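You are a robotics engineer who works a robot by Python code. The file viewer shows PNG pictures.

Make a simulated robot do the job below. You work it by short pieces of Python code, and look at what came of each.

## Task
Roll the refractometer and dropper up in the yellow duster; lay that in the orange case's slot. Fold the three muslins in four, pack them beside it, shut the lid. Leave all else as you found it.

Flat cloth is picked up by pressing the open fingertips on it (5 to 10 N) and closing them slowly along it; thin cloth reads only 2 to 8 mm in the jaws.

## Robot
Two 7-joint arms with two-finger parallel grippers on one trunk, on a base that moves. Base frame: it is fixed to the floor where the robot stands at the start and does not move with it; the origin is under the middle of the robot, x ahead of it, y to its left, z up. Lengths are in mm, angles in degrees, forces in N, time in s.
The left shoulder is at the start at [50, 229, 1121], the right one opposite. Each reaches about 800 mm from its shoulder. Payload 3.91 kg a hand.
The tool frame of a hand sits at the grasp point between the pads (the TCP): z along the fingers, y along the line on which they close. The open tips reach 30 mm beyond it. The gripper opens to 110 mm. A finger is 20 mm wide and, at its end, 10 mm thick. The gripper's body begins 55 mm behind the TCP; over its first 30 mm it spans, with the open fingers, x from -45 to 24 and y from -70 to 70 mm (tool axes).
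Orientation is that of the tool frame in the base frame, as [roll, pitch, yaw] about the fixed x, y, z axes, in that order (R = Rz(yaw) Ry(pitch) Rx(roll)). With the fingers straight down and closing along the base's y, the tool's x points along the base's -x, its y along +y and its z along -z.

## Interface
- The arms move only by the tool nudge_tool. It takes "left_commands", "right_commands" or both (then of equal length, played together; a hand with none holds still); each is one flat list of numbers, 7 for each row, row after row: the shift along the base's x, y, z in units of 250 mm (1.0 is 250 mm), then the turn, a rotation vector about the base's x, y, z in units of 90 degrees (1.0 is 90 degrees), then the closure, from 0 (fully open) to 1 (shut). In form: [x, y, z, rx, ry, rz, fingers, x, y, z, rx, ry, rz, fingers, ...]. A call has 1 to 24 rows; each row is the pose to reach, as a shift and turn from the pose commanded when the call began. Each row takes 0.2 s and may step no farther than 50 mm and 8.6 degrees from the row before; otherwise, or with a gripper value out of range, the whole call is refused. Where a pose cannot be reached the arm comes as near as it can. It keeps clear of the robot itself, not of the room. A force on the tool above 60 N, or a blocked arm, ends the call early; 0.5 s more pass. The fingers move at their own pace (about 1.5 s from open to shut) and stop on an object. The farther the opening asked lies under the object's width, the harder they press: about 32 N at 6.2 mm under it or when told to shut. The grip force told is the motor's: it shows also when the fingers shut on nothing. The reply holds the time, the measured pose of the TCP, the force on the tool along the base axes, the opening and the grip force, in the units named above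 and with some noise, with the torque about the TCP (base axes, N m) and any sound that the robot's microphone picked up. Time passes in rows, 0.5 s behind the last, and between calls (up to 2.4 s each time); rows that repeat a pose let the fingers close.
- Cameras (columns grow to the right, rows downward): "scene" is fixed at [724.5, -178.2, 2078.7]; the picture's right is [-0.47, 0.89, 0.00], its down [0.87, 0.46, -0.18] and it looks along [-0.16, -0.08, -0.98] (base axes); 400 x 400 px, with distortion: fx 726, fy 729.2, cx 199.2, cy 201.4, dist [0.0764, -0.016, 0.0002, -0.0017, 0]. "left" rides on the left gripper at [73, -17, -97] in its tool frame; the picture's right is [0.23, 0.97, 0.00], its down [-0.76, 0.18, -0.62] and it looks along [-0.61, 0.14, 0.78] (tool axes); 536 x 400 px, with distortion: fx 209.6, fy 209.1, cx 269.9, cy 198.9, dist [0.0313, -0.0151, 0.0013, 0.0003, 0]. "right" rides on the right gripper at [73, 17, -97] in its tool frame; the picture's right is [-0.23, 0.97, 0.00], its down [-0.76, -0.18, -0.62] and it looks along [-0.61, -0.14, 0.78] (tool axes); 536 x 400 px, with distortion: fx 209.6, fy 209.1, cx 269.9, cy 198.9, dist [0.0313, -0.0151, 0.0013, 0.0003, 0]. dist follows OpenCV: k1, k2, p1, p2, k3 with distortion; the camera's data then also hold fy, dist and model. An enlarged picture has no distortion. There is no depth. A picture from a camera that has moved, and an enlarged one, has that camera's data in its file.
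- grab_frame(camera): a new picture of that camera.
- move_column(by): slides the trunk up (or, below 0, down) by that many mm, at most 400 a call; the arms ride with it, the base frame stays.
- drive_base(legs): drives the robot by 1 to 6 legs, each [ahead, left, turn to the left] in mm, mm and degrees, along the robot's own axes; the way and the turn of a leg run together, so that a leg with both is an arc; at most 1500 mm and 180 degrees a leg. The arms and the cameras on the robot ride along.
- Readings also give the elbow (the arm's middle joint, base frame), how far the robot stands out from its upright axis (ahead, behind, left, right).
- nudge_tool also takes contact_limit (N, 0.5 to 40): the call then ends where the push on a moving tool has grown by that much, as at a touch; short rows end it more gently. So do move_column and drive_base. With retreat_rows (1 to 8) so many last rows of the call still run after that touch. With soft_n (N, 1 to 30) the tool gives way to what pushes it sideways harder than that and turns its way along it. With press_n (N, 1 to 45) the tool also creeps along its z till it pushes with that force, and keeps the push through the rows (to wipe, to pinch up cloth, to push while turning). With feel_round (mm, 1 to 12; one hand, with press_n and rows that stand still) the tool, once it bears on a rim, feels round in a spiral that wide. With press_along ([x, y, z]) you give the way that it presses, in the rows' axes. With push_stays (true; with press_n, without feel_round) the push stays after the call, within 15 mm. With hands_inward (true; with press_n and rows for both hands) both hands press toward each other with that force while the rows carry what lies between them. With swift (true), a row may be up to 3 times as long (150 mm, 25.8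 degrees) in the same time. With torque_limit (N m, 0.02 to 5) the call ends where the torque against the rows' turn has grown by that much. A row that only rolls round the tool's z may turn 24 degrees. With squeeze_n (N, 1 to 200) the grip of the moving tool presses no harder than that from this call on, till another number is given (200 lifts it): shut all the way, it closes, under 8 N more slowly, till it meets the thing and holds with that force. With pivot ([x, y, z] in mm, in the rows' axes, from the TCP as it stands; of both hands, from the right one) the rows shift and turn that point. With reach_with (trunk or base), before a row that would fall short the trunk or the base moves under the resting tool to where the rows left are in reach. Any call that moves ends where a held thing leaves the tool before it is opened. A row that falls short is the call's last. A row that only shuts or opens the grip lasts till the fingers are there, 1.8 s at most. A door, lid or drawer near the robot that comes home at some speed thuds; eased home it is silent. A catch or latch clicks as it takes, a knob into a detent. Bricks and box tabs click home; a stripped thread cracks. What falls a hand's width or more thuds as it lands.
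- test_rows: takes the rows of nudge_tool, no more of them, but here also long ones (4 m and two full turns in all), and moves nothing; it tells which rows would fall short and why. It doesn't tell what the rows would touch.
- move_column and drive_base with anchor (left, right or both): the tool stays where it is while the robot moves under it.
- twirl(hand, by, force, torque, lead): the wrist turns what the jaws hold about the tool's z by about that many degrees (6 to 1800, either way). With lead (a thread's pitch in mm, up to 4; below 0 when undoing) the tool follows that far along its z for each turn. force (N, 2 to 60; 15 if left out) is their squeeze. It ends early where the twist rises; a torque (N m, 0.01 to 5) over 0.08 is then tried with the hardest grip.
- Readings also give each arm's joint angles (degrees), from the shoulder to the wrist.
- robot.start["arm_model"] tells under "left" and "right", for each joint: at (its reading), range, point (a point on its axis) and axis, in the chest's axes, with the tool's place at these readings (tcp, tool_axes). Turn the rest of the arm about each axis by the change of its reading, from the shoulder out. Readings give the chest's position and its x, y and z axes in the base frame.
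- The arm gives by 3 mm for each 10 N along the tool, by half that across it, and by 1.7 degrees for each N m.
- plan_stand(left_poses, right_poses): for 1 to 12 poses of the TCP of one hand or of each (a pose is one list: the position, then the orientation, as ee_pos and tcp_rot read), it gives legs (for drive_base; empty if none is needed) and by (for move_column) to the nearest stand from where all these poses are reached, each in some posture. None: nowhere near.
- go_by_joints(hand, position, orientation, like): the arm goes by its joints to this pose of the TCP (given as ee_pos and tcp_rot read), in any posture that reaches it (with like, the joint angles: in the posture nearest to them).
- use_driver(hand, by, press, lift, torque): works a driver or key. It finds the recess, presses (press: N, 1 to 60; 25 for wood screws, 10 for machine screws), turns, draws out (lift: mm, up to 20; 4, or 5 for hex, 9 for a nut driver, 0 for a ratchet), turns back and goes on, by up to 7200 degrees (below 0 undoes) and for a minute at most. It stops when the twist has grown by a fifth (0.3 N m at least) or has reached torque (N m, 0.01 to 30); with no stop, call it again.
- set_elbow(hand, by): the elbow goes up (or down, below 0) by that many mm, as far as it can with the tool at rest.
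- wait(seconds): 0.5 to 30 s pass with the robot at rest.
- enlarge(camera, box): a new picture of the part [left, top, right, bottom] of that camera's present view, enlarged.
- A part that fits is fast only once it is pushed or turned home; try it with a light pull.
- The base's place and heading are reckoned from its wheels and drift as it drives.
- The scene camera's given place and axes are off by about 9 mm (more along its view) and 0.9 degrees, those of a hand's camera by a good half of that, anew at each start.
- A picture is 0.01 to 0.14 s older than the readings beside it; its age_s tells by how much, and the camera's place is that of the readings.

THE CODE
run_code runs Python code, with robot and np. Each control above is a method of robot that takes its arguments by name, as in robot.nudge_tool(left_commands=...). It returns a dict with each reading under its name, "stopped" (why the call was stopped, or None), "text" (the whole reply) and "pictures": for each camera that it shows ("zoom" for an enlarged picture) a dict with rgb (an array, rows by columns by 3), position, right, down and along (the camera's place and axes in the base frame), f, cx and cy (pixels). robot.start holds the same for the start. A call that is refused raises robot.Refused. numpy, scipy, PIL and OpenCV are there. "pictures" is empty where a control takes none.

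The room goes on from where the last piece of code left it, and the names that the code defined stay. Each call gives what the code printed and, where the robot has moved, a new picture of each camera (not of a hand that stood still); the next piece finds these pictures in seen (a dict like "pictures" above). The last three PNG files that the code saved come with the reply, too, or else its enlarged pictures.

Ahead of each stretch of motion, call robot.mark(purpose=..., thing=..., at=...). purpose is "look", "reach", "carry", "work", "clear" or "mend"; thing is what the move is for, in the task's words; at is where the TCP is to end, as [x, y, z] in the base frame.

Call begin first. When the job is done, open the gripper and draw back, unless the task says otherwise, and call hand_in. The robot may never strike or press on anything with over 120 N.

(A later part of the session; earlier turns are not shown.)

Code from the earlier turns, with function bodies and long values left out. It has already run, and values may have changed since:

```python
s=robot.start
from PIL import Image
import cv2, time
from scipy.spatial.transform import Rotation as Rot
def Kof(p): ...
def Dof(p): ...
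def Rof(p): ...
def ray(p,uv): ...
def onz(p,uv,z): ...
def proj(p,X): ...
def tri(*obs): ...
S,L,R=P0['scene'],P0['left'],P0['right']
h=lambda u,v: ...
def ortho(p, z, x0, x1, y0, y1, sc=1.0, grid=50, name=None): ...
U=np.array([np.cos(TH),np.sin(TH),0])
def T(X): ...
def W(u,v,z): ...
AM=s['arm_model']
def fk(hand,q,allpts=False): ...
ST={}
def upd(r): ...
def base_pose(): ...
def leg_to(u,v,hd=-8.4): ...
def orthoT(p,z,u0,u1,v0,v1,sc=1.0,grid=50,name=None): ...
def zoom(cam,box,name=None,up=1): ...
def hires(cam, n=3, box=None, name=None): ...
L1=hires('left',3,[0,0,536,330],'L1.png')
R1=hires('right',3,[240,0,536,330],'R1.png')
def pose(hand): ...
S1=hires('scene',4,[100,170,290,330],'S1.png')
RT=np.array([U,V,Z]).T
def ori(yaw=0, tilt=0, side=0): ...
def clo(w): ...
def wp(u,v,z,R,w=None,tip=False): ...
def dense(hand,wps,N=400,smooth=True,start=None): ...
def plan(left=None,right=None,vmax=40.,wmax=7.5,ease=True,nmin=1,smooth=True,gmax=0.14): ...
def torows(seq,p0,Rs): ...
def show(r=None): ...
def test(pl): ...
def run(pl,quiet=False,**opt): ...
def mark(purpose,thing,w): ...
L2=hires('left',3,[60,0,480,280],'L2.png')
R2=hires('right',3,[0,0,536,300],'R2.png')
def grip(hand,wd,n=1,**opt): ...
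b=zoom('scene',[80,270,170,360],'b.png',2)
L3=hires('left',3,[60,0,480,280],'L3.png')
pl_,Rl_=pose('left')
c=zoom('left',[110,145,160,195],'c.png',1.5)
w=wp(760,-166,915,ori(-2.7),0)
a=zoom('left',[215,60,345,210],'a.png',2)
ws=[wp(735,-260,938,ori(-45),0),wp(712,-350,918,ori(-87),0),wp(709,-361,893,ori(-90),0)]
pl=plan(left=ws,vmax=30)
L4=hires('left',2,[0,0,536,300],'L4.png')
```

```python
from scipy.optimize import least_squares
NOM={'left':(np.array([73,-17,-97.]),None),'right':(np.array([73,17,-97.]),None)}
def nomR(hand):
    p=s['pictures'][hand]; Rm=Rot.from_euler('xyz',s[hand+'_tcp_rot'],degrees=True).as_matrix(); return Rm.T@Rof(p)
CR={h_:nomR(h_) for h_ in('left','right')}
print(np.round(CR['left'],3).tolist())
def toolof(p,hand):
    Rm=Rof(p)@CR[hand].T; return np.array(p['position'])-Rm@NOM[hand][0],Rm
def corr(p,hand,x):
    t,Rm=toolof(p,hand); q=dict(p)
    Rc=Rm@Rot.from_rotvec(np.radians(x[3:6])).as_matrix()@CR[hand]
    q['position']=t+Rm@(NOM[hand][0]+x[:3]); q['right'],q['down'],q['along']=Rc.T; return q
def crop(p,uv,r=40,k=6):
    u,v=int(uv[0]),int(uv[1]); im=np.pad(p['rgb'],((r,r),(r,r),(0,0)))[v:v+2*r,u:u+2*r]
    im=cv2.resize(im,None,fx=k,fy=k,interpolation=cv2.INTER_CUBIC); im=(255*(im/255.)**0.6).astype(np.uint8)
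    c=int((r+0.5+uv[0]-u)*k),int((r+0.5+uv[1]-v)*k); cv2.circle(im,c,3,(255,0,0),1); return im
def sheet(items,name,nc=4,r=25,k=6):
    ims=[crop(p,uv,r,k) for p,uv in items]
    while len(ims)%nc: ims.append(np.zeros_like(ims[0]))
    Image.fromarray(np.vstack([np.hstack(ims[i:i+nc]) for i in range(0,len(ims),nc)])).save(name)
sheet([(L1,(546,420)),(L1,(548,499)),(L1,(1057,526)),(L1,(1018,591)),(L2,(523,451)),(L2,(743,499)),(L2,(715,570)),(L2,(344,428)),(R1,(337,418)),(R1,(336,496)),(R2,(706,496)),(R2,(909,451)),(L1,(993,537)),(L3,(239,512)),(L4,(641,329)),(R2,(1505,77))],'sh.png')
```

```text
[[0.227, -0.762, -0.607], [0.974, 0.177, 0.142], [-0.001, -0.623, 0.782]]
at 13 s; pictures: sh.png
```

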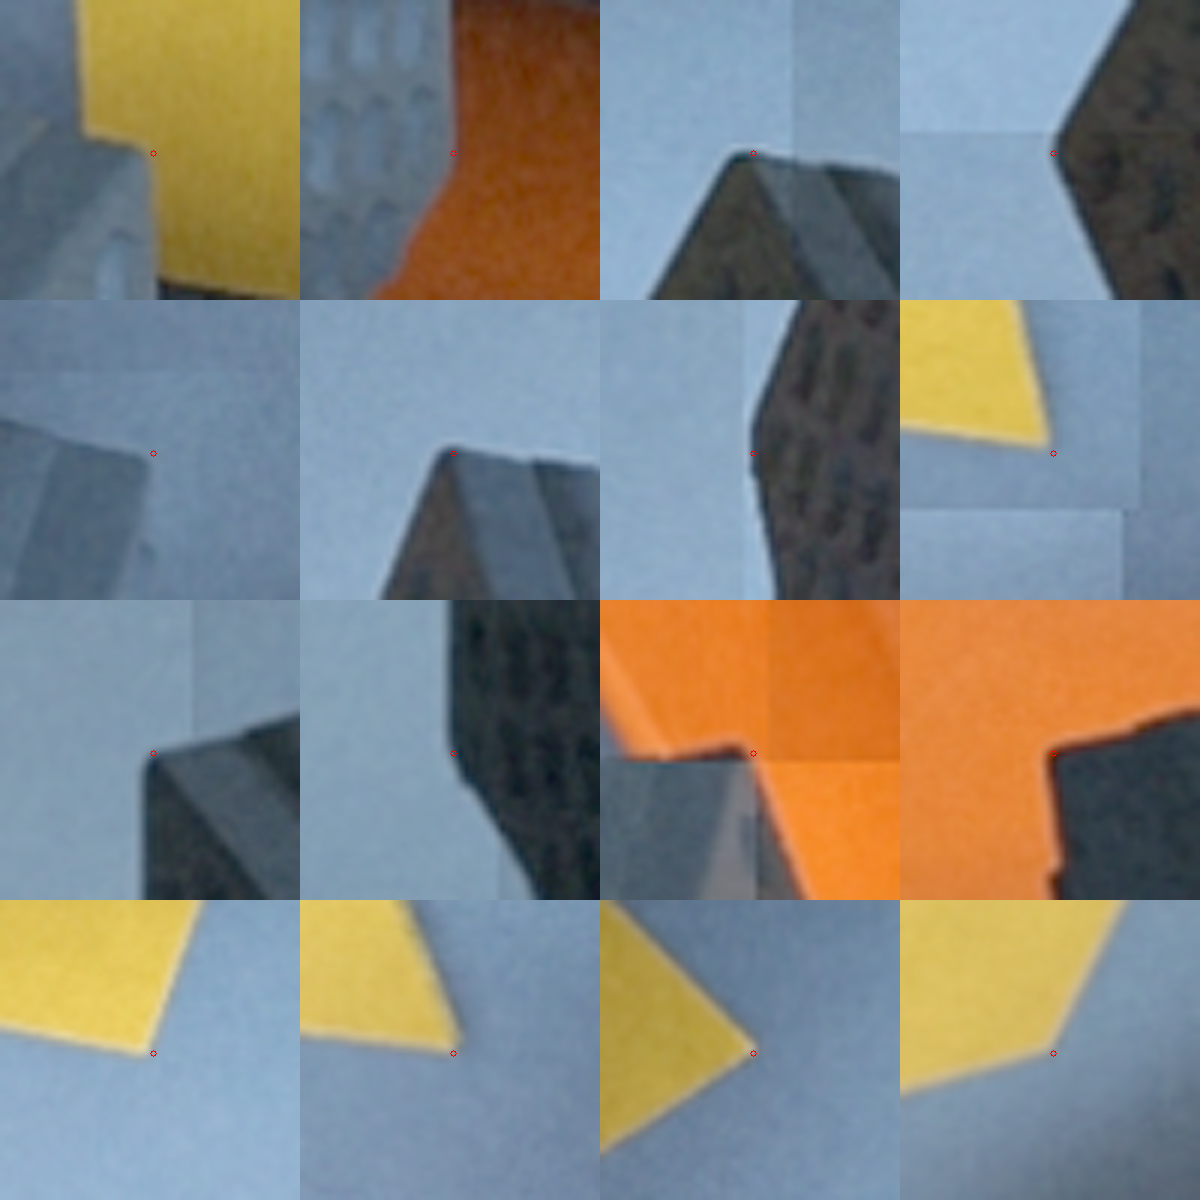

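```python
R2s=R2
FING=[('left',L1,110.1,[(-1,10,(546,419)),(-1,-10,(549,502)),(1,10,(1054.5,525.5)),(1,-10,(1017.5,591))]),
      ('left',L2,46.5,[(-1,10,(523,452)),(1,10,(741.5,497.5)),(1,-10,(714.5,566))]),
      ('right',R1,110.1,[(1,10,(335.5,418.5)),(1,-10,(335.5,497))]),
      ('right',R2,46.2,[(-1,10,(705,494)),(1,10,(907.5,450.5))]),
      ('right',R,110.1,[(-1,10,(191.5,174.5))])]
BOLT=[('left',L1,[(269,797),(560,831),(1137,897),(1332,920)]),('right',R2,[(353,850),(526,827),(1023,757),(1266,723)])]
PTS={'FL':[('left',L1,(992.5,537.5)),('left',L2,(343.5,427)),('left',L3,(239.5,512)),('left',L4,(641.5,328)),('right',R2,(1505,76.5))],
     'Dtip':[('left',L1,(1284,387)),('left',L2,(748,10))],
     'Dneck':[('left',L1,(1172,536)),('left',L2,(652,398))],
     'Dtip2':[('left',L3,(675,303)),('left',L4,(799,35))]}
names=list(PTS)
def resid(x):
    cx={'left':x[0:6],'right':x[6:12]}; b=x[12:16]; off=x[16]; res=[]
    for hd,p,wd,l in FING[:4]:
        t,Rm=toolof(p,hd); q=corr(p,hd,cx[hd])
        for sg,xx,uv in l: res+=list((proj(q,t+Rm@[xx,sg*(wd/2+off),30])[0]-uv)/p['f']*630/1.5)
    for hd,p,l in BOLT:
        t,Rm=toolof(p,hd); q=corr(p,hd,cx[hd])
        for y,uv in zip([-b[2],-b[3],b[3],b[2]],l): res+=list((proj(q,t+Rm@[b[0],y,b[1]])[0]-uv)/p['f']*630/2)
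    for i,n in enumerate(names):
        X=x[17+3*i:20+3*i]
        for hd,p,uv in PTS[n]:
            q=corr(p,hd,cx[hd]); o,d=ray(q,uv); res+=list(np.cross(d,X-o)/(1.5 if hd=='left' else 3))
    res+=list(x[0:3]/4)+list(x[3:6]/0.4)+list(x[6:9]/4)+list(x[9:12]/0.4)+[off/0.5]
    return np.array(res)
x0=np.r_[np.zeros(12),24,-45,45,22,0,np.concatenate([tri(*[(p,uv) for _,p,uv in PTS[n]])[0] for n in names])]
so=least_squares(resid,x0); x=so.x; print(so.cost,len(so.fun))
np.set_printoptions(precision=2); print('L',x[:6],'R',x[6:12],'bolts',x[12:17]); print(so.fun)
for i,n in enumerate(names): print(n,T(x[17+3*i:20+3*i]))
np.set_printoptions(precision=1)
CX={'left':x[:6].copy(),'right':x[6:12].copy()}
```

```text
7.536948955045748 84
L [-0.61  0.74  5.77 -0.26 -0.37  0.03] R [ 1.51 -0.13 -3.62  0.06  0.35  0.15] bolts [ 24.38 -64.63  45.42  24.92   0.78]
[ 0.02 -0.23 -0.17  0.62  0.02 -0.77 -0.44  0.31  0.43 -0.4   0.25 -0.49
 -0.46  1.47 -0.15 -0.14 -0.41  0.57 -0.02 -0.41  0.33 -0.42  0.24 -0.19
 -0.18 -0.31 -0.25  0.23  0.35  0.14 -0.11  0.43  0.21 -0.22  0.14  0.02
 -0.11  0.06 -0.25  0.06 -0.13  0.18  0.07  0.05  0.05  0.08 -0.02 -0.15
 -0.31 -0.02  0.38  0.12  0.37  0.01  0.01  0.02 -0.01 -0.02 -0.    0.01
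  0.25  0.19 -0.08 -0.31 -0.05 -0.11 -0.44 -0.06  0.08  0.41  0.17 -0.15
  0.18  1.44 -0.65 -0.93  0.06  0.38 -0.03 -0.9   0.16  0.87  0.36  1.57]
FL [ 784.63 -252.08  849.51]
Dtip [ 670.91 -156.91  857.65]
Dneck [ 756.01 -160.17  858.06]
Dtip2 [ 718.99 -160.75  859.06]
at 13 s; pictures: none, as the robot has not moved
```

```python
def C(p,hand): return corr(p,hand,CX[hand])
_h=hires
def look(hand,n=2,box=None,name=None):
    return C(hires(hand,n,box or [0,0,536,300],name),hand)
def ok(pl):
    n=len(next(iter(pl.values()))); idx=np.unique(np.linspace(0,n-1,min(n,24)).round().astype(int))
    kw={k+'_commands':torows([v[i] for i in idx],*pose(k)) for k,v in pl.items()}
    t=robot.test_rows(**kw)['text']
    if 'every row is in reach' not in t or 'fall short' in t: raise RuntimeError(t)
    return pl
q=C(L4,'left'); ZT=850.
tip=T(onz(q,(799,35),857.5)); neck=T(onz(q,(845,260),858)); end=T(onz(q,(862,332),858)); print(tip,neck,end)
yaw=np.degrees(np.arctan2(neck[1]-tip[1],neck[0]-tip[0])); d=np.array([np.cos(np.radians(yaw)),np.sin(np.radians(yaw))]); g=neck[:2]+20*d; print(yaw,g)
ws=[wp(g[0]-25,g[1]-25,932,ori(yaw-8),36),wp(g[0],g[1],893,ori(yaw),36)]
mark('mend','dropper',wp(g[0],g[1],882,ori(yaw)))
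r=run(ok(plan(left=ws,vmax=35)),squeeze_n=8)
L5=look('left',3,[160,0,380,260],'L5.png')
```

```text
[ 720.1 -160.2  857.5] [ 804.7 -168.6  858. ] [ 846.4 -171.7  858. ]
-5.688466120573697 [ 824.6 -170.6]
L tcp [ 825.  -171.2  892.3] tip [ 824.9 -171.4  862.3] z [-0.0, -0.01, -1.0] y [0.1, 0.99, -0.01] F [-0.2 -0.2  0.3] w 37.2 gf 0.1 q [86, 26, -90, 58, -92, 86, -154] elb [ 561.9  -27.2 1100.8]
R tcp [ 689.8 -600.6 1129.8] tip [ 700.1 -600.6 1101.6] z [0.34, -0.0, -0.94] y [-0.0, 1.0, -0.0] F [ 0.3  0.2 -0.6] w 46.2 gf 0.1 q [-28, 138, 44, 107, -64, 70, -132] elb [ 400.  -799.  1328.1]
t 15.5 chest [ 225.3 -372.9 1122.6] stopped None
left joints allow a turn about the tool's z of: [10.0, -320.0]
at 16 s; pictures: scene, left, L5.png
```

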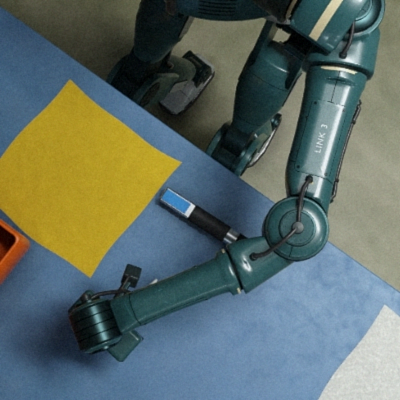

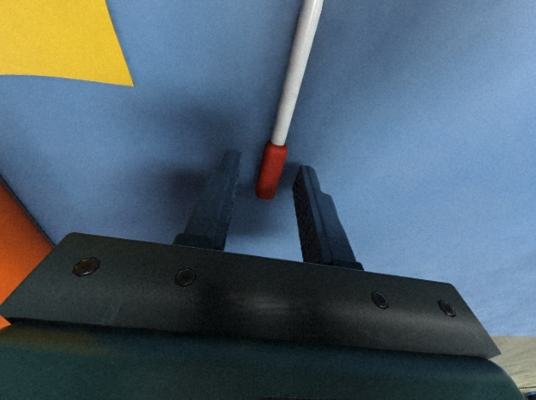

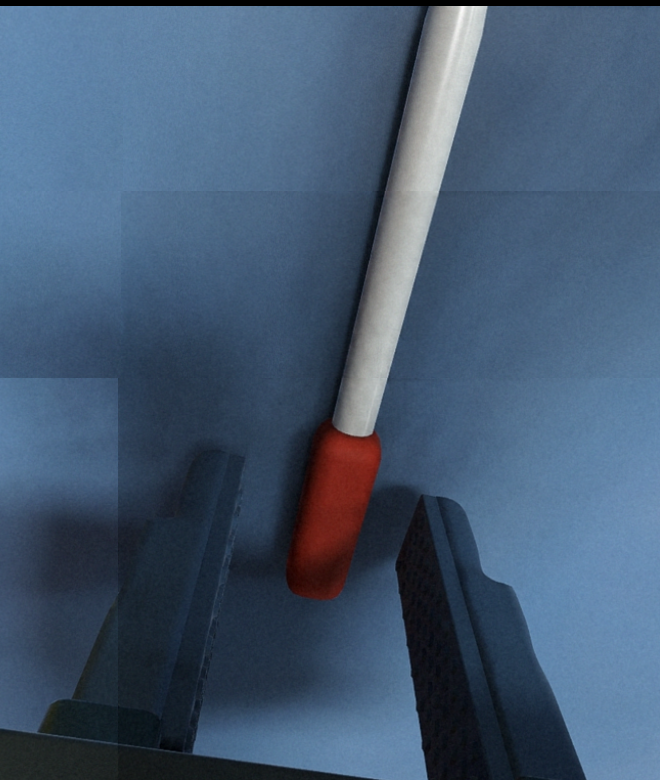

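```python
x_,e=tri((q,(845,260)),(L5,(355,425))); print(T(x_),e, T(onz(L5,(333,500),860)))
w=wp(825,-170,876,ori(yaw),33)
r=run(ok(plan(left=[w],vmax=3,ease=False)),contact_limit=2.5)
```

```text
[ 805.3 -167.3  856.3] [0.9, 0.9] [ 821.3 -169.2  860. ]
L tcp [ 824.8 -169.1  878.9] tip [ 824.7 -169.2  848.9] z [-0.0, -0.0, -1.0] y [0.09, 1.0, -0.0] F [-0.   0.1  0.7] w 34.2 gf 0.0 q [84, 26, -90, 58, -93, 85, -153] elb [ 561.1  -27.3 1095.1]
R tcp [ 689.8 -600.5 1129.8] tip [ 700.1 -600.5 1101.6] z [0.34, -0.0, -0.94] y [-0.0, 1.0, -0.0] F [ 0.1  0.3 -0.5] w 46.2 gf 0.0 q [-28, 138, 44, 107, -64, 70, -132] elb [ 400.  -799.  1328.1]
t 17.5 chest [ 225.2 -372.8 1122.6] stopped stopped in row 6 (left hand): the force on the tool changed by as much as was asked; the commanded pose now lies on the row's line, as far along as the tool got
left joints allow a turn about the tool's z of: [10.0, -320.0]
stopped in row 6 (left hand): the force on the tool changed by as much as was asked; the commanded pose now lies on the row's line, as far along as the tool got
at 17 s; pictures: scene, left
```

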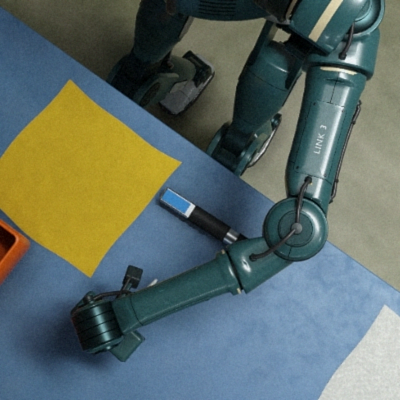

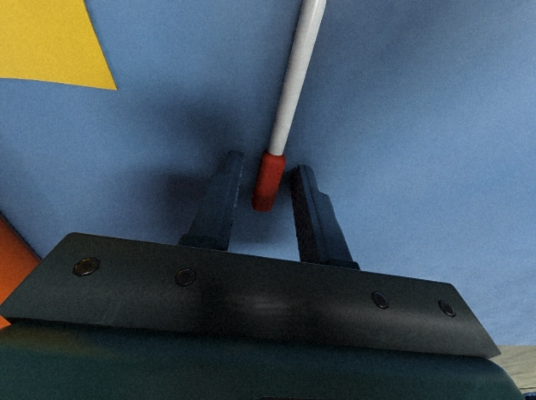

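```python
ZT=849.
p,Rm=pose('left')
r=run({'left':[(p+[0,0,1.0],Rm,1.0)]*5},squeeze_n=8)
a=zoom('left',[200,60,350,240],'a.png',1.5)
```

```text
L tcp [ 824.8 -169.2  879.8] tip [ 824.8 -169.3  849.8] z [-0.0, -0.0, -1.0] y [0.09, 1.0, -0.0] F [0.1 0.  0.2] w 15.0 gf 0.7 q [85, 26, -90, 58, -93, 85, -153] elb [ 560.7  -26.6 1095.1]
R tcp [ 689.8 -600.5 1129.8] tip [ 700.1 -600.5 1101.6] z [0.34, -0.0, -0.94] y [-0.0, 1.0, -0.0] F [ 0.2  0.2 -0.5] w 46.2 gf 0.1 q [-28, 138, 44, 107, -64, 70, -132] elb [ 400.  -799.  1328.1]
t 18.9 chest [ 225.3 -372.8 1122.6] stopped None
left_mean force: [0.06, 0.07, 0.12]
right_mean force: [0.21, 0.24, -0.52]
left joints allow a turn about the tool's z of: [10.0, -320.0]
at 19 s; pictures: scene, left, a.png
```

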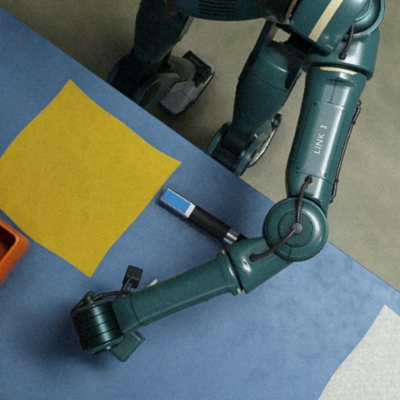

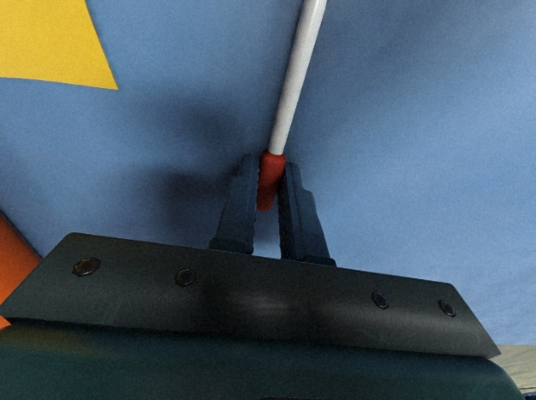

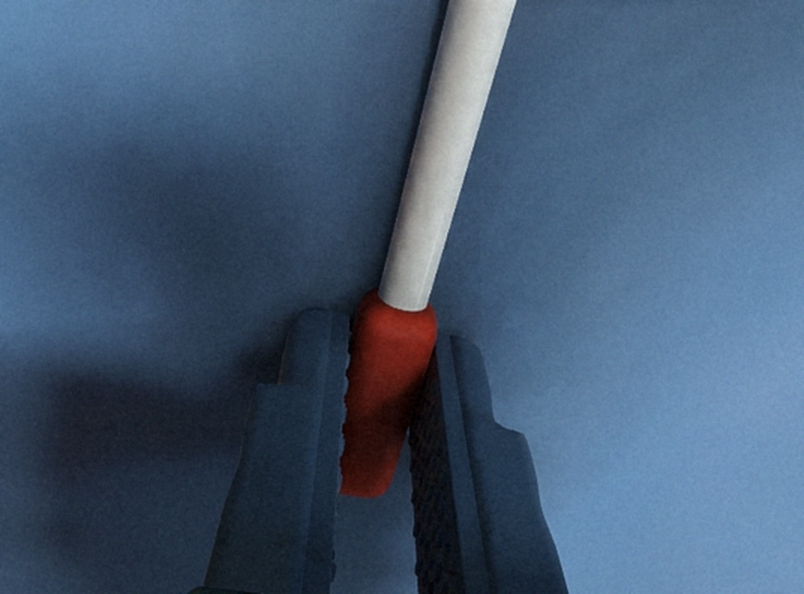

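```python
ws=[wp(820,-175,902,ori(0),0),wp(765,-255,925,ori(45),0),wp(714,-330,905,ori(87),0),wp(711,-336,883,ori(90),0)]
pl=plan(left=ws,vmax=32); pl['left']=[(*pose('left'),1.0)]*2+pl['left']
mark('carry','dropper',ws[-1])
r=run(ok(pl))
L6=look('left',2,None,'L6.png')
orthoT(L6,852,500,900,-600,-200,2,name='o.png');
```

```text
L tcp [ 711.3 -336.5  882.4] tip [ 711.  -336.6  852.4] z [-0.01, -0.0, -1.0] y [-1.0, 0.0, 0.01] F [-0.   0.2  0. ] w 14.4 gf 8.3 q [83, 17, -90, 84, -96, 88, -24] elb [ 574.4  -69.8 1088.1]
R tcp [ 689.9 -600.5 1129.8] tip [ 700.2 -600.5 1101.6] z [0.34, -0.0, -0.94] y [-0.0, 1.0, -0.0] F [ 0.3  0.1 -0.6] w 46.2 gf 0.0 q [-28, 138, 44, 107, -64, 70, -132] elb [ 399.7 -798.  1327.9]
t 22.7 chest [ 225.4 -372.8 1122.7] stopped None
left joints allow a turn about the tool's z of: [140.0, -200.0]
at 23 s; pictures: scene, left, L6.png, o.png
```

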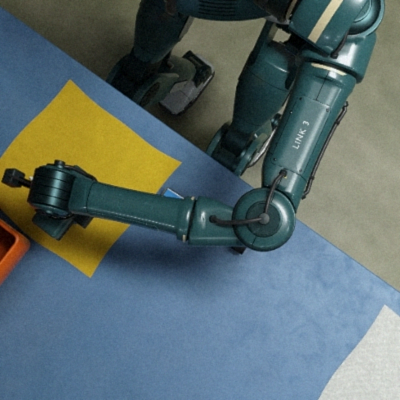

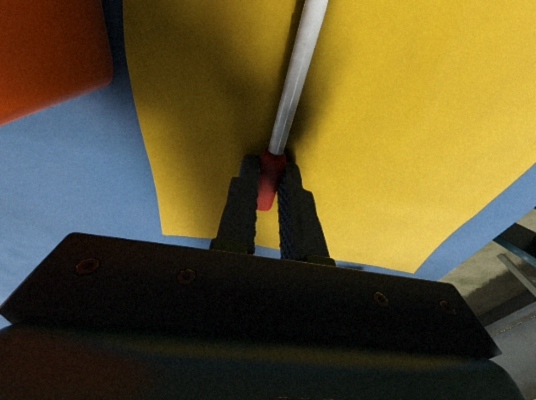

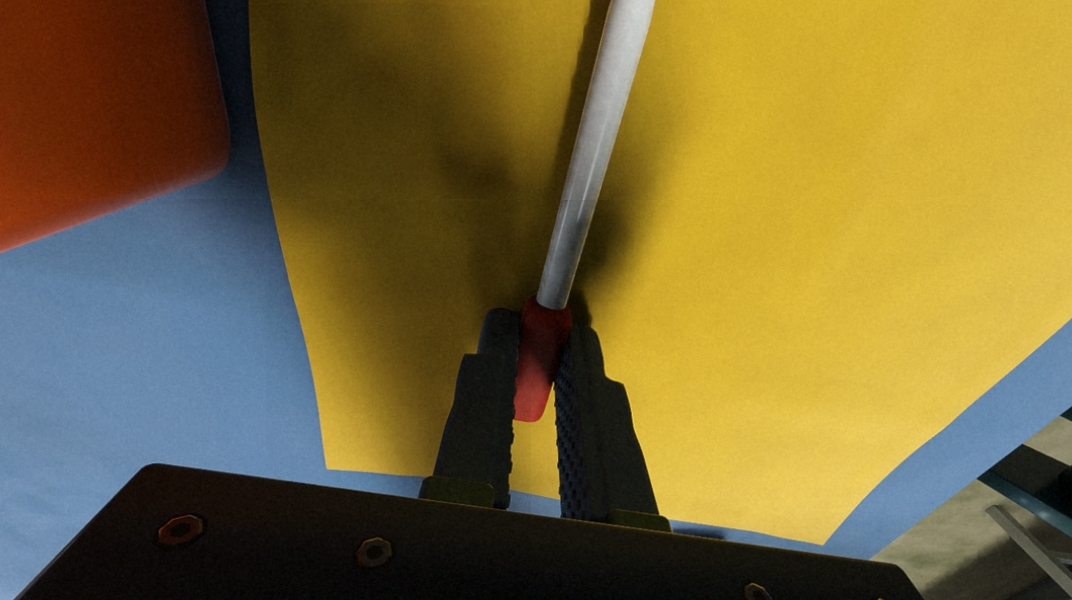

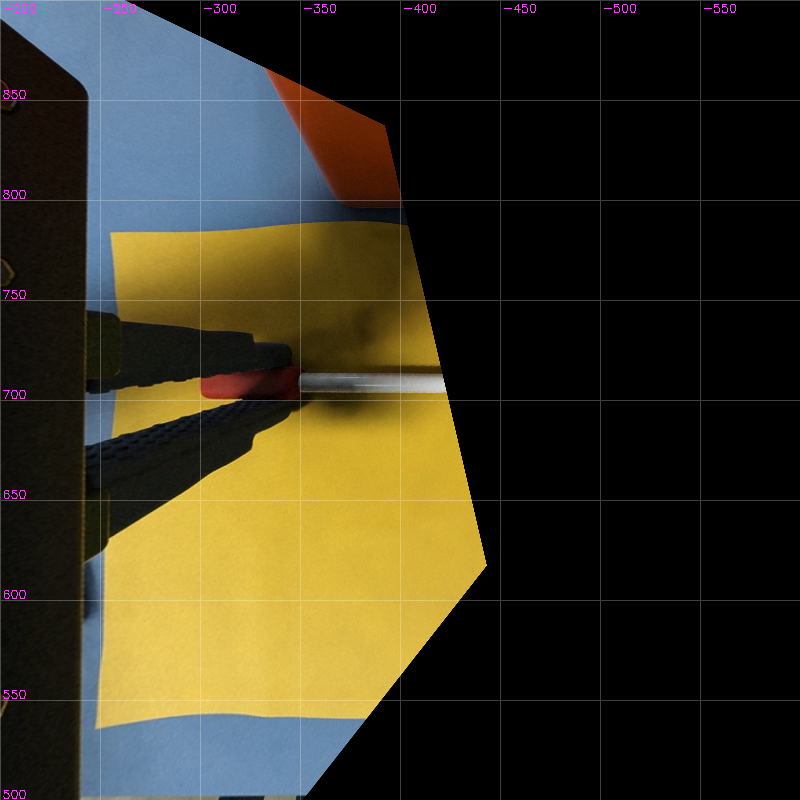

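```python
p,Rm=pose('left')
ws=[wp(709,-334,905,ori(90),32),wp(655,-250,945,ori(92),48),wp(597,-153,925,ori(93),56)]
mark('clear','dropper',ws[0])
r=run({'left':[(p,Rm,clo(28))]*2},quiet=True)
mark('reach','refractometer',wp(597,-153,884,ori(93)))
r=run(ok(plan(left=ws,vmax=40)))
L7=look('left',2,None,'L7.png')
orthoT(L7,863,500,750,-300,0,3,name='o.png');
```

```text
L tcp [ 596.5 -153.   925.2] tip [ 596.7 -152.9  895.2] z [0.0, 0.0, -1.0] y [-1.0, -0.05, -0.0] F [0.2 0.  0.2] w 55.8 gf 0.1 q [86, 58, -87, 124, -92, 91, -22] elb [ 452.4  111.2 1112.2]
R tcp [ 689.8 -600.6 1129.8] tip [ 700.1 -600.6 1101.6] z [0.34, -0.0, -0.94] y [-0.0, 1.0, -0.0] F [ 0.2  0.  -0.6] w 46.2 gf 0.0 q [-28, 138, 44, 107, -64, 70, -132] elb [ 399.9 -799.1 1328. ]
t 25.6 chest [ 225.3 -372.9 1122.8] stopped None
left joints allow a turn about the tool's z of: [150.0, -190.0]
at 26 s; pictures: scene, left, L7.png, o.png
```

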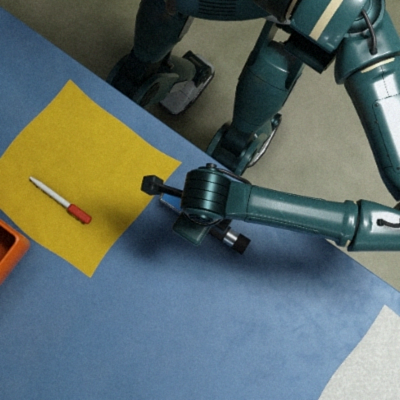

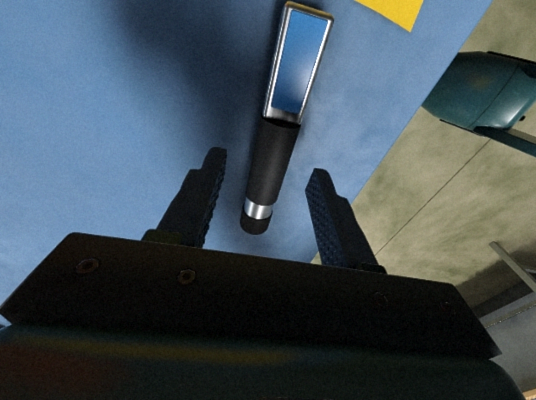

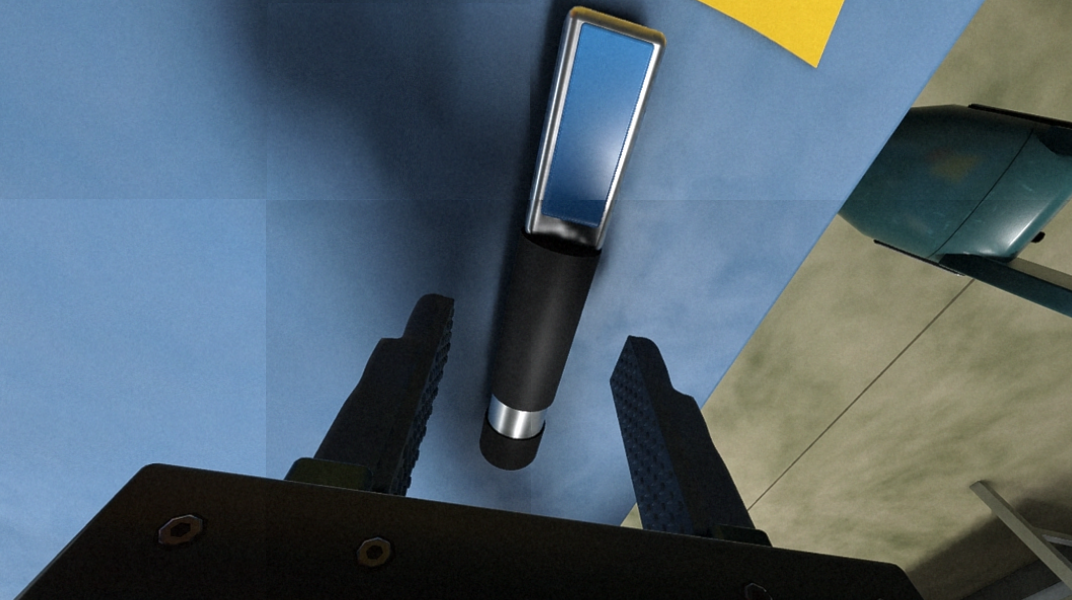

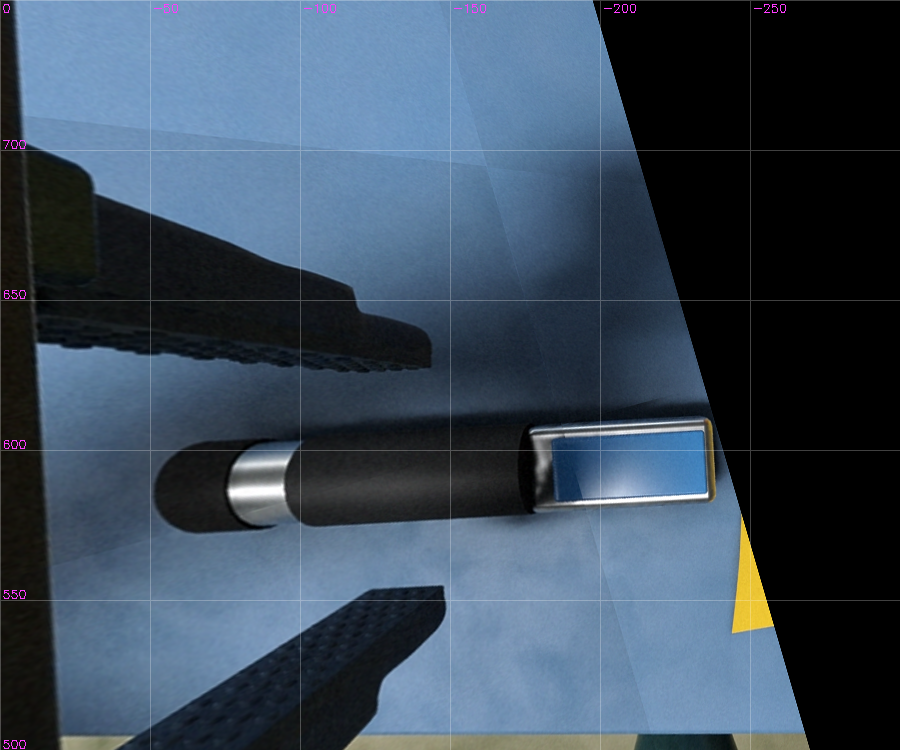

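```python
S2=hires('scene',4,[0,60,190,290],'S2.png')
w=wp(593,-152,884,ori(93.5),44)
pl=plan(left=[w],vmax=20); pl['left']+=[(w[0],w[1],1.0)]*4
r=run(ok(pl),squeeze_n=20)
orthoT(S2,857,500,820,-560,-220,2.5,name='o.png');
```

```text
L tcp [ 593.3 -152.2  884.5] tip [ 593.4 -152.1  854.5] z [0.0, 0.0, -1.0] y [-1.0, -0.06, -0.0] F [-0.2  0.1  0.3] w 29.4 gf 18.1 q [81, 59, -90, 124, -98, 87, -21] elb [ 450.7  110.9 1095. ]
R tcp [ 689.8 -600.5 1129.8] tip [ 700.1 -600.5 1101.6] z [0.34, -0.0, -0.94] y [-0.0, 1.0, -0.0] F [ 0.1  0.1 -0.7] w 46.2 gf 0.1 q [-28, 138, 44, 107, -64, 70, -132] elb [ 399.9 -799.1 1328. ]
t 28.2 chest [ 225.3 -372.8 1122.8] stopped None
left_mean force: [-0.03, -0.02, 0.37]
right_mean force: [0.12, 0.09, -0.6]
left joints allow a turn about the tool's z of: [150.0, -190.0]
at 28 s; pictures: scene, left, S2.png, o.png
```

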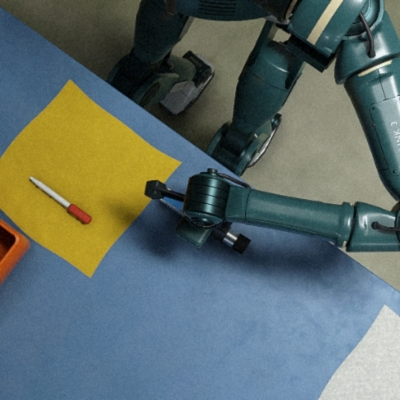

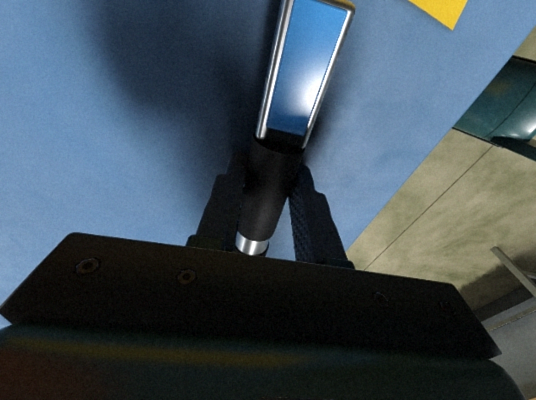

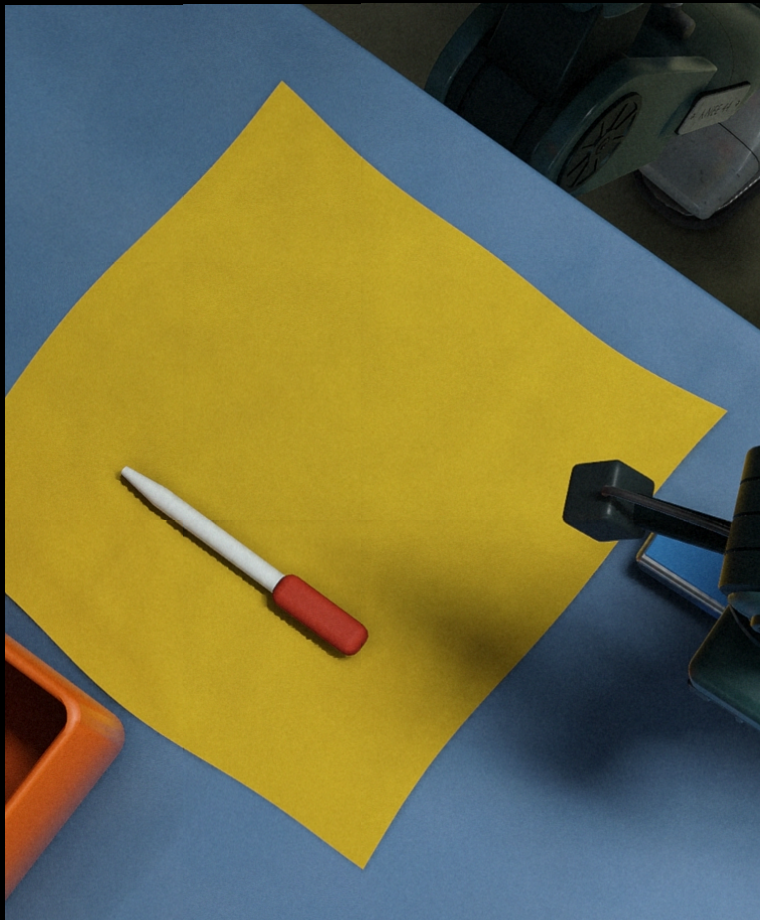

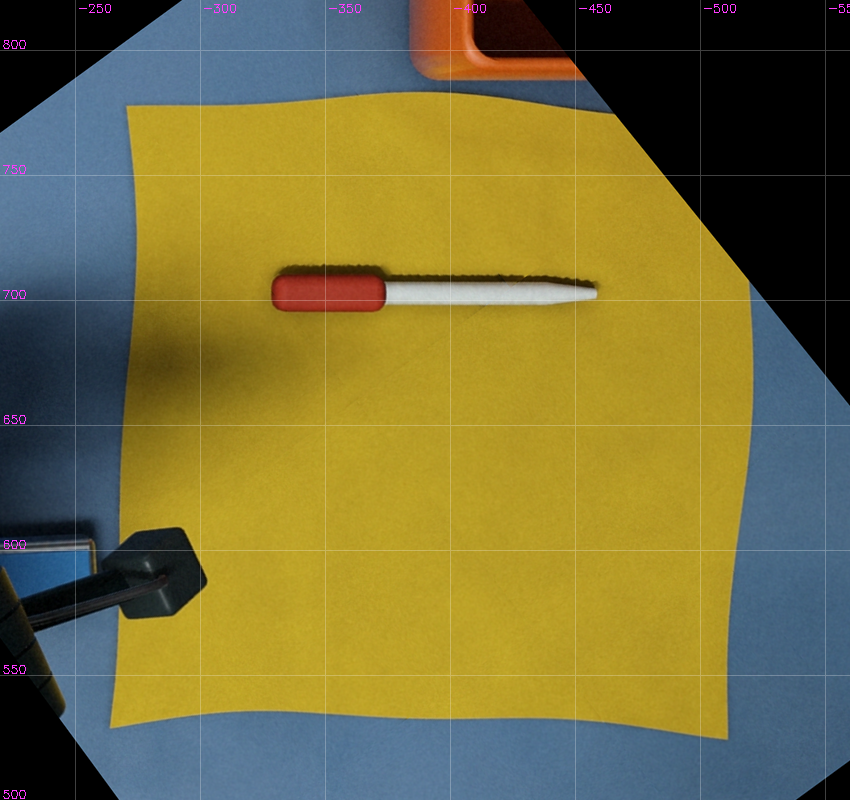

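```python
ws=[wp(600,-165,912,ori(93),0),wp(645,-290,928,ori(91),0),wp(676,-372,910,ori(90),0),wp(679,-377,886,ori(90),0)]
mark('carry','refractometer',ws[-1])
r=run(ok(plan(left=ws,vmax=32)))
```

```text
L tcp [ 678.7 -376.9  885.3] tip [ 678.6 -377.   855.3] z [-0.01, -0.01, -1.0] y [-1.0, 0.0, 0.01] F [-0.1 -0.  -1.3] w 29.4 gf 18.1 q [84, 13, -90, 87, -96, 88, -16] elb [ 578.6  -92.6 1088.1]
R tcp [ 689.9 -600.5 1129.8] tip [ 700.2 -600.5 1101.6] z [0.34, -0.0, -0.94] y [-0.0, 1.0, -0.0] F [ 0.4  0.2 -0.3] w 46.2 gf 0.1 q [-28, 138, 44, 107, -64, 70, -132] elb [ 399.8 -798.2 1328. ]
t 30.7 chest [ 225.4 -372.8 1122.6] stopped None
left joints allow a turn about the tool's z of: [150.0, -190.0]
at 31 s; pictures: scene, left
```

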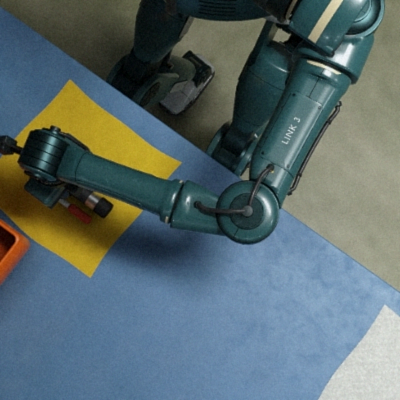

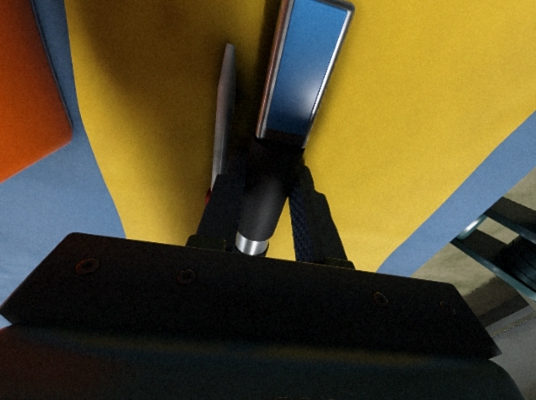

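```python
cL1,cR2=C(L1,'left'),C(R2,'right')
x_,e=tri((cL1,(783,620)),(cR2,(1314,265))); print('rim NL',T(x_),e)
for n,uv,z in[('FR',(987,208),850.5),('FL',(1505,77),850.5),('botNR',(655,328),849),('botNL',(1240,177),849),('div bot R',(754,523),853),('div bot L',(1140,444),853),('back bot R',(783,580),853),('back bot L',(1117,519),853)]: print(n,T(onz(cR2,uv,z)))
for z in(922,928,934): print(z,[T(onz(cR2,uv,z))[:2] for uv in[(646,420),(1318,265),(1165,590),(782,652)]])
p,Rm=pose('left')
mark('clear','refractometer',p+[0,0,40])
r=run({'left':[(p+[0,0,-1.5],Rm,1.0),(p+[0,0,-1.5]-U*0.7,Rm,clo(34)),(p+[0,0,-1.5]-U*0.7,Rm,clo(34))]},quiet=True,squeeze_n=200)
print(ST['left_gripper_width'],ST['left_force'])
wl=[wp(678,-376,920,ori(90),34),wp(720,-305,935,ori(90),30),wp(760,-269,915,ori(90),28),wp(763,-268,897,ori(90),28)]
wr=[wp(695,-590,1090,ori(-15,16),40),wp(715,-550,1010,ori(-55,6),32),wp(752,-494,930,ori(-88),28),wp(760,-490,902,ori(-90),28)]
mark('reach','yellow duster',wl[-1])
r=run(ok(plan(left=wl,right=wr,vmax=38)))
L8=look('left',2,None,'L8.png'); R8=look('right',2,None,'R8.png')
Image.fromarray(np.hstack([orthoT(L8,850.5,640,850,-380,-200,3,grid=25),orthoT(R8,850.5,640,850,-560,-380,3,grid=25)])).save('o.png')
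```

```text
rim NL [ 806.1 -365.8  926.8] [0.2, 0.2]
FR [ 782.9 -502.1  850.5]
FL [ 785.1 -254.5  850.5]
botNR [ 803.7 -702.   849. ]
botNL [ 802.3 -368.   849. ]
div bot R [ 997.6 -697.3  853. ]
div bot L [ 996.  -379.1  853. ]
back bot R [1091.4 -695.6  853. ]
back bot L [1093.4 -378.5  853. ]
922 [array([ 810.3, -706. ]), array([ 810.7, -359.9]), array([1115.8, -355.8]), array([1110.4, -705.2])]
928 [array([ 805.5, -703.3]), array([ 805.9, -364.8]), array([1104.4, -360.7]), array([1099.1, -702.6])]
934 [array([ 800.7, -700.7]), array([ 801. , -369.6]), array([1093. , -365.6]), array([1087.8, -700. ])]
34.2 [0.0, -0.1, 0.2]
Traceback (most recent call last):
  File "code26", line 13, in <module>
    r=run(ok(plan(left=wl,right=wr,vmax=38)))
          ~~^^^^^^^^^^^^^^^^^^^^^^^^^^^^^^^^
  File "code19", line 10, in ok
    if 'every row is in reach' not in t or 'fall short' in t: raise RuntimeError(t)
                                                              ^^^^^^^^^^^^^^^^^^^^^
RuntimeError: right hand would fall short: row 11, 12, 13, 14 (row 11: joint 1, 2 at its end (1 is at the shoulder); short by 18.0 mm and 7.0 degrees; another posture of the arm reaches the last pose; with reach_with the robot looks for a place from which the rows are in reach)
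at 32 s; pictures: scene, left
```

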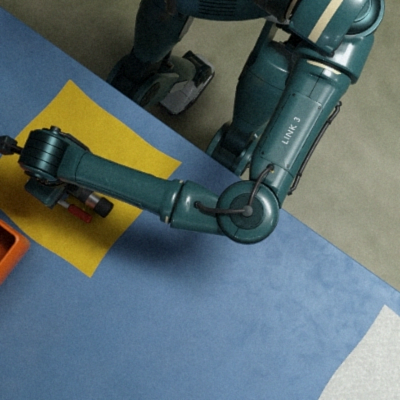

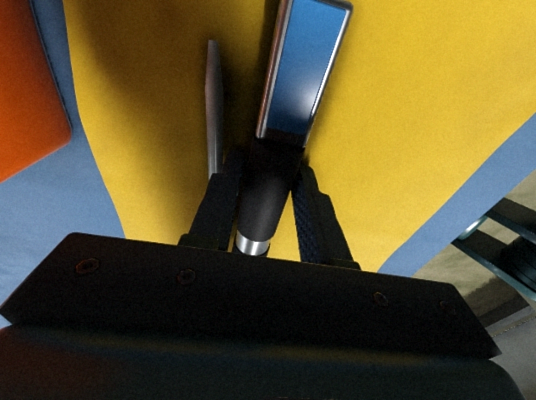

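```python
def chest():
    A=np.array(ST['chest axes'],float)
    # readings: matrix whose rows or columns are the axes; take heading from robot pose
    a=np.radians(base_pose()[2]); c1=A[0]; c2=A[:,0]
    Rc=A.T if abs(np.arctan2(c1[1],c1[0])-a)<abs(np.arctan2(c2[1],c2[0])-a) else A
    return np.array(ST['chest position'],float),Rc
def fkw(hand,q,ch=None):
    c,Rc=ch or chest(); t,Rt,pts,ax=fk(hand,q,True); return c+Rc@t,Rc@Rt,c+pts@Rc.T
def ik(hand,p,Rm,q0,ch=None,wq=0.02):
    lo,hi=np.array(AM[hand]['range']).T; q0=np.array(q0,float)
    def f(q):
        t,Rt,_=fkw(hand,q,ch); return np.r_[t-p,np.degrees(Rot.from_matrix(Rt@Rm.T).as_rotvec())*3,(q-q0)*wq]
    so=least_squares(f,np.clip(q0,lo+1.5,hi-1.5),bounds=(lo+1,hi-1)); return so.x,np.linalg.norm(so.fun[:6])
for hd in('left','right'): print(T(fkw(hd,ST[hd+'_joint angles'])[0]),T(pose(hd)[0]))
tg=wp(735,-520,975,ori(-90))
q1,e=ik('right',tg[0],tg[1],[90,25,-90,80,-90,88,-30]); print(q1,e)
q0=np.array(ST['right_joint angles'])
for a_ in np.linspace(0,1,9):
    t,Rt,pts=fkw('right',q0+(q1-q0)*a_); print(T(t),np.round((RT.T@Rt)[:,2],2).tolist(),'elb',T(pts[3]),'wr',T(pts[5]))
```

```text
[ 678.7 -377.1  884.3] [ 678.8 -377.   884.4]
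[ 689.8 -600.3 1129.4] [ 689.8 -600.5 1129.8]
[ 94.2  33.1 -88.4  87.6 -86.7  94.  -35.1] 0.0015818451683873064
[ 689.8 -600.3 1129.4] [0.34, -0.0, -0.94] elb [ 400.  -798.6 1328.4] wr [ 624.9 -600.2 1308. ]
[ 679.8 -730.2 1147.5] [0.39, -0.03, -0.92] elb [ 333.5 -850.6 1299.2] wr [ 605.8 -725.2 1322.4]
[ 653.6 -817.4 1118.7] [0.39, 0.04, -0.92] elb [ 290.6 -888.2 1241.7] wr [ 580.1 -825.4 1293.7]
[ 642.4 -846.1 1058.3] [0.35, 0.18, -0.92] elb [ 282.2 -908.4 1171.1] wr [ 575.3 -881.  1232.5]
[ 656.3 -816.7  996. ] [0.28, 0.34, -0.9] elb [ 310.1 -910.  1106.2] wr [ 603.3 -881.9 1166.4]
[ 685.  -744.9  955.9] [0.16, 0.45, -0.88] elb [ 366.6 -893.  1064.4] wr [ 654.7 -830.  1123. ]
[ 710.9 -655.4  944. ] [0.03, 0.44, -0.9] elb [ 436.7 -859.2 1056.6] wr [ 705.7 -738.4 1114.9]
[ 725.7 -574.2  952.8] [-0.05, 0.28, -0.96] elb [ 502.1 -811.4 1085. ] wr [ 734.8 -627.7 1134.9]
[ 735. -520.  975.] [0.0, -0.0, -1.0] elb [ 546.5 -753.2 1142.8] wr [ 735. -520. 1165.]
at 32 s; pictures: none, as the robot has not moved
```

```python
def eul(Rm): return [float(a) for a in Rot.from_matrix(Rm).as_euler('xyz',degrees=True)]
mark('reach','yellow duster',wl[-1])
r=run(ok(plan(left=wl,vmax=38)),quiet=True)
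tg=wp(745,-500,965,ori(-90)); q1,e=ik('right',tg[0],tg[1],[92,28,-90,82,-90,90,-35]); print(q1,e)
mark('reach','yellow duster',wr[-1])
try:
    r=upd(robot.go_by_joints(hand='right',position=[float(x) for x in tg[0]],orientation=eul(tg[1]),like=[float(x) for x in q1])); show(r)
except robot.Refused as ex: print('refused',ex)
L8=look('left',2,None,'L8.png'); R8=look('right',2,None,'R8.png')
Image.fromarray(np.hstack([orthoT(L8,850.5,620,850,-400,-200,3,grid=25),orthoT(R8,850.5,620,850,-560,-360,3,grid=25)])).save('o.png')
```

```text
[ 93.3  29.1 -89.1  83.8 -87.4  92.8 -35. ] 0.0004274043409085497
L tcp [ 762.5 -267.9  896.8] tip [ 762.6 -267.7  866.8] z [0.0, 0.01, -1.0] y [-1.0, 0.0, -0.0] F [-0.1 -0.2  0.1] w 28.2 gf 0.1 q [85, 23, -89, 76, -94, 89, -37] elb [ 567.1  -40.7 1096.9]
R tcp [ 745.4 -500.   964.6] tip [ 745.5 -500.   934.6] z [0.0, 0.0, -1.0] y [1.0, 0.0, 0.0] F [-0.3  0.3  0.1] w 46.2 gf 0.1 q [92, 29, -87, 84, -88, 94, -35] elb [ 557.  -733.5 1134. ]
t 38.2 chest [ 225.3 -372.7 1121.5] stopped None
at 38 s; pictures: scene, right, left, L8.png, R8.png, o.png
```

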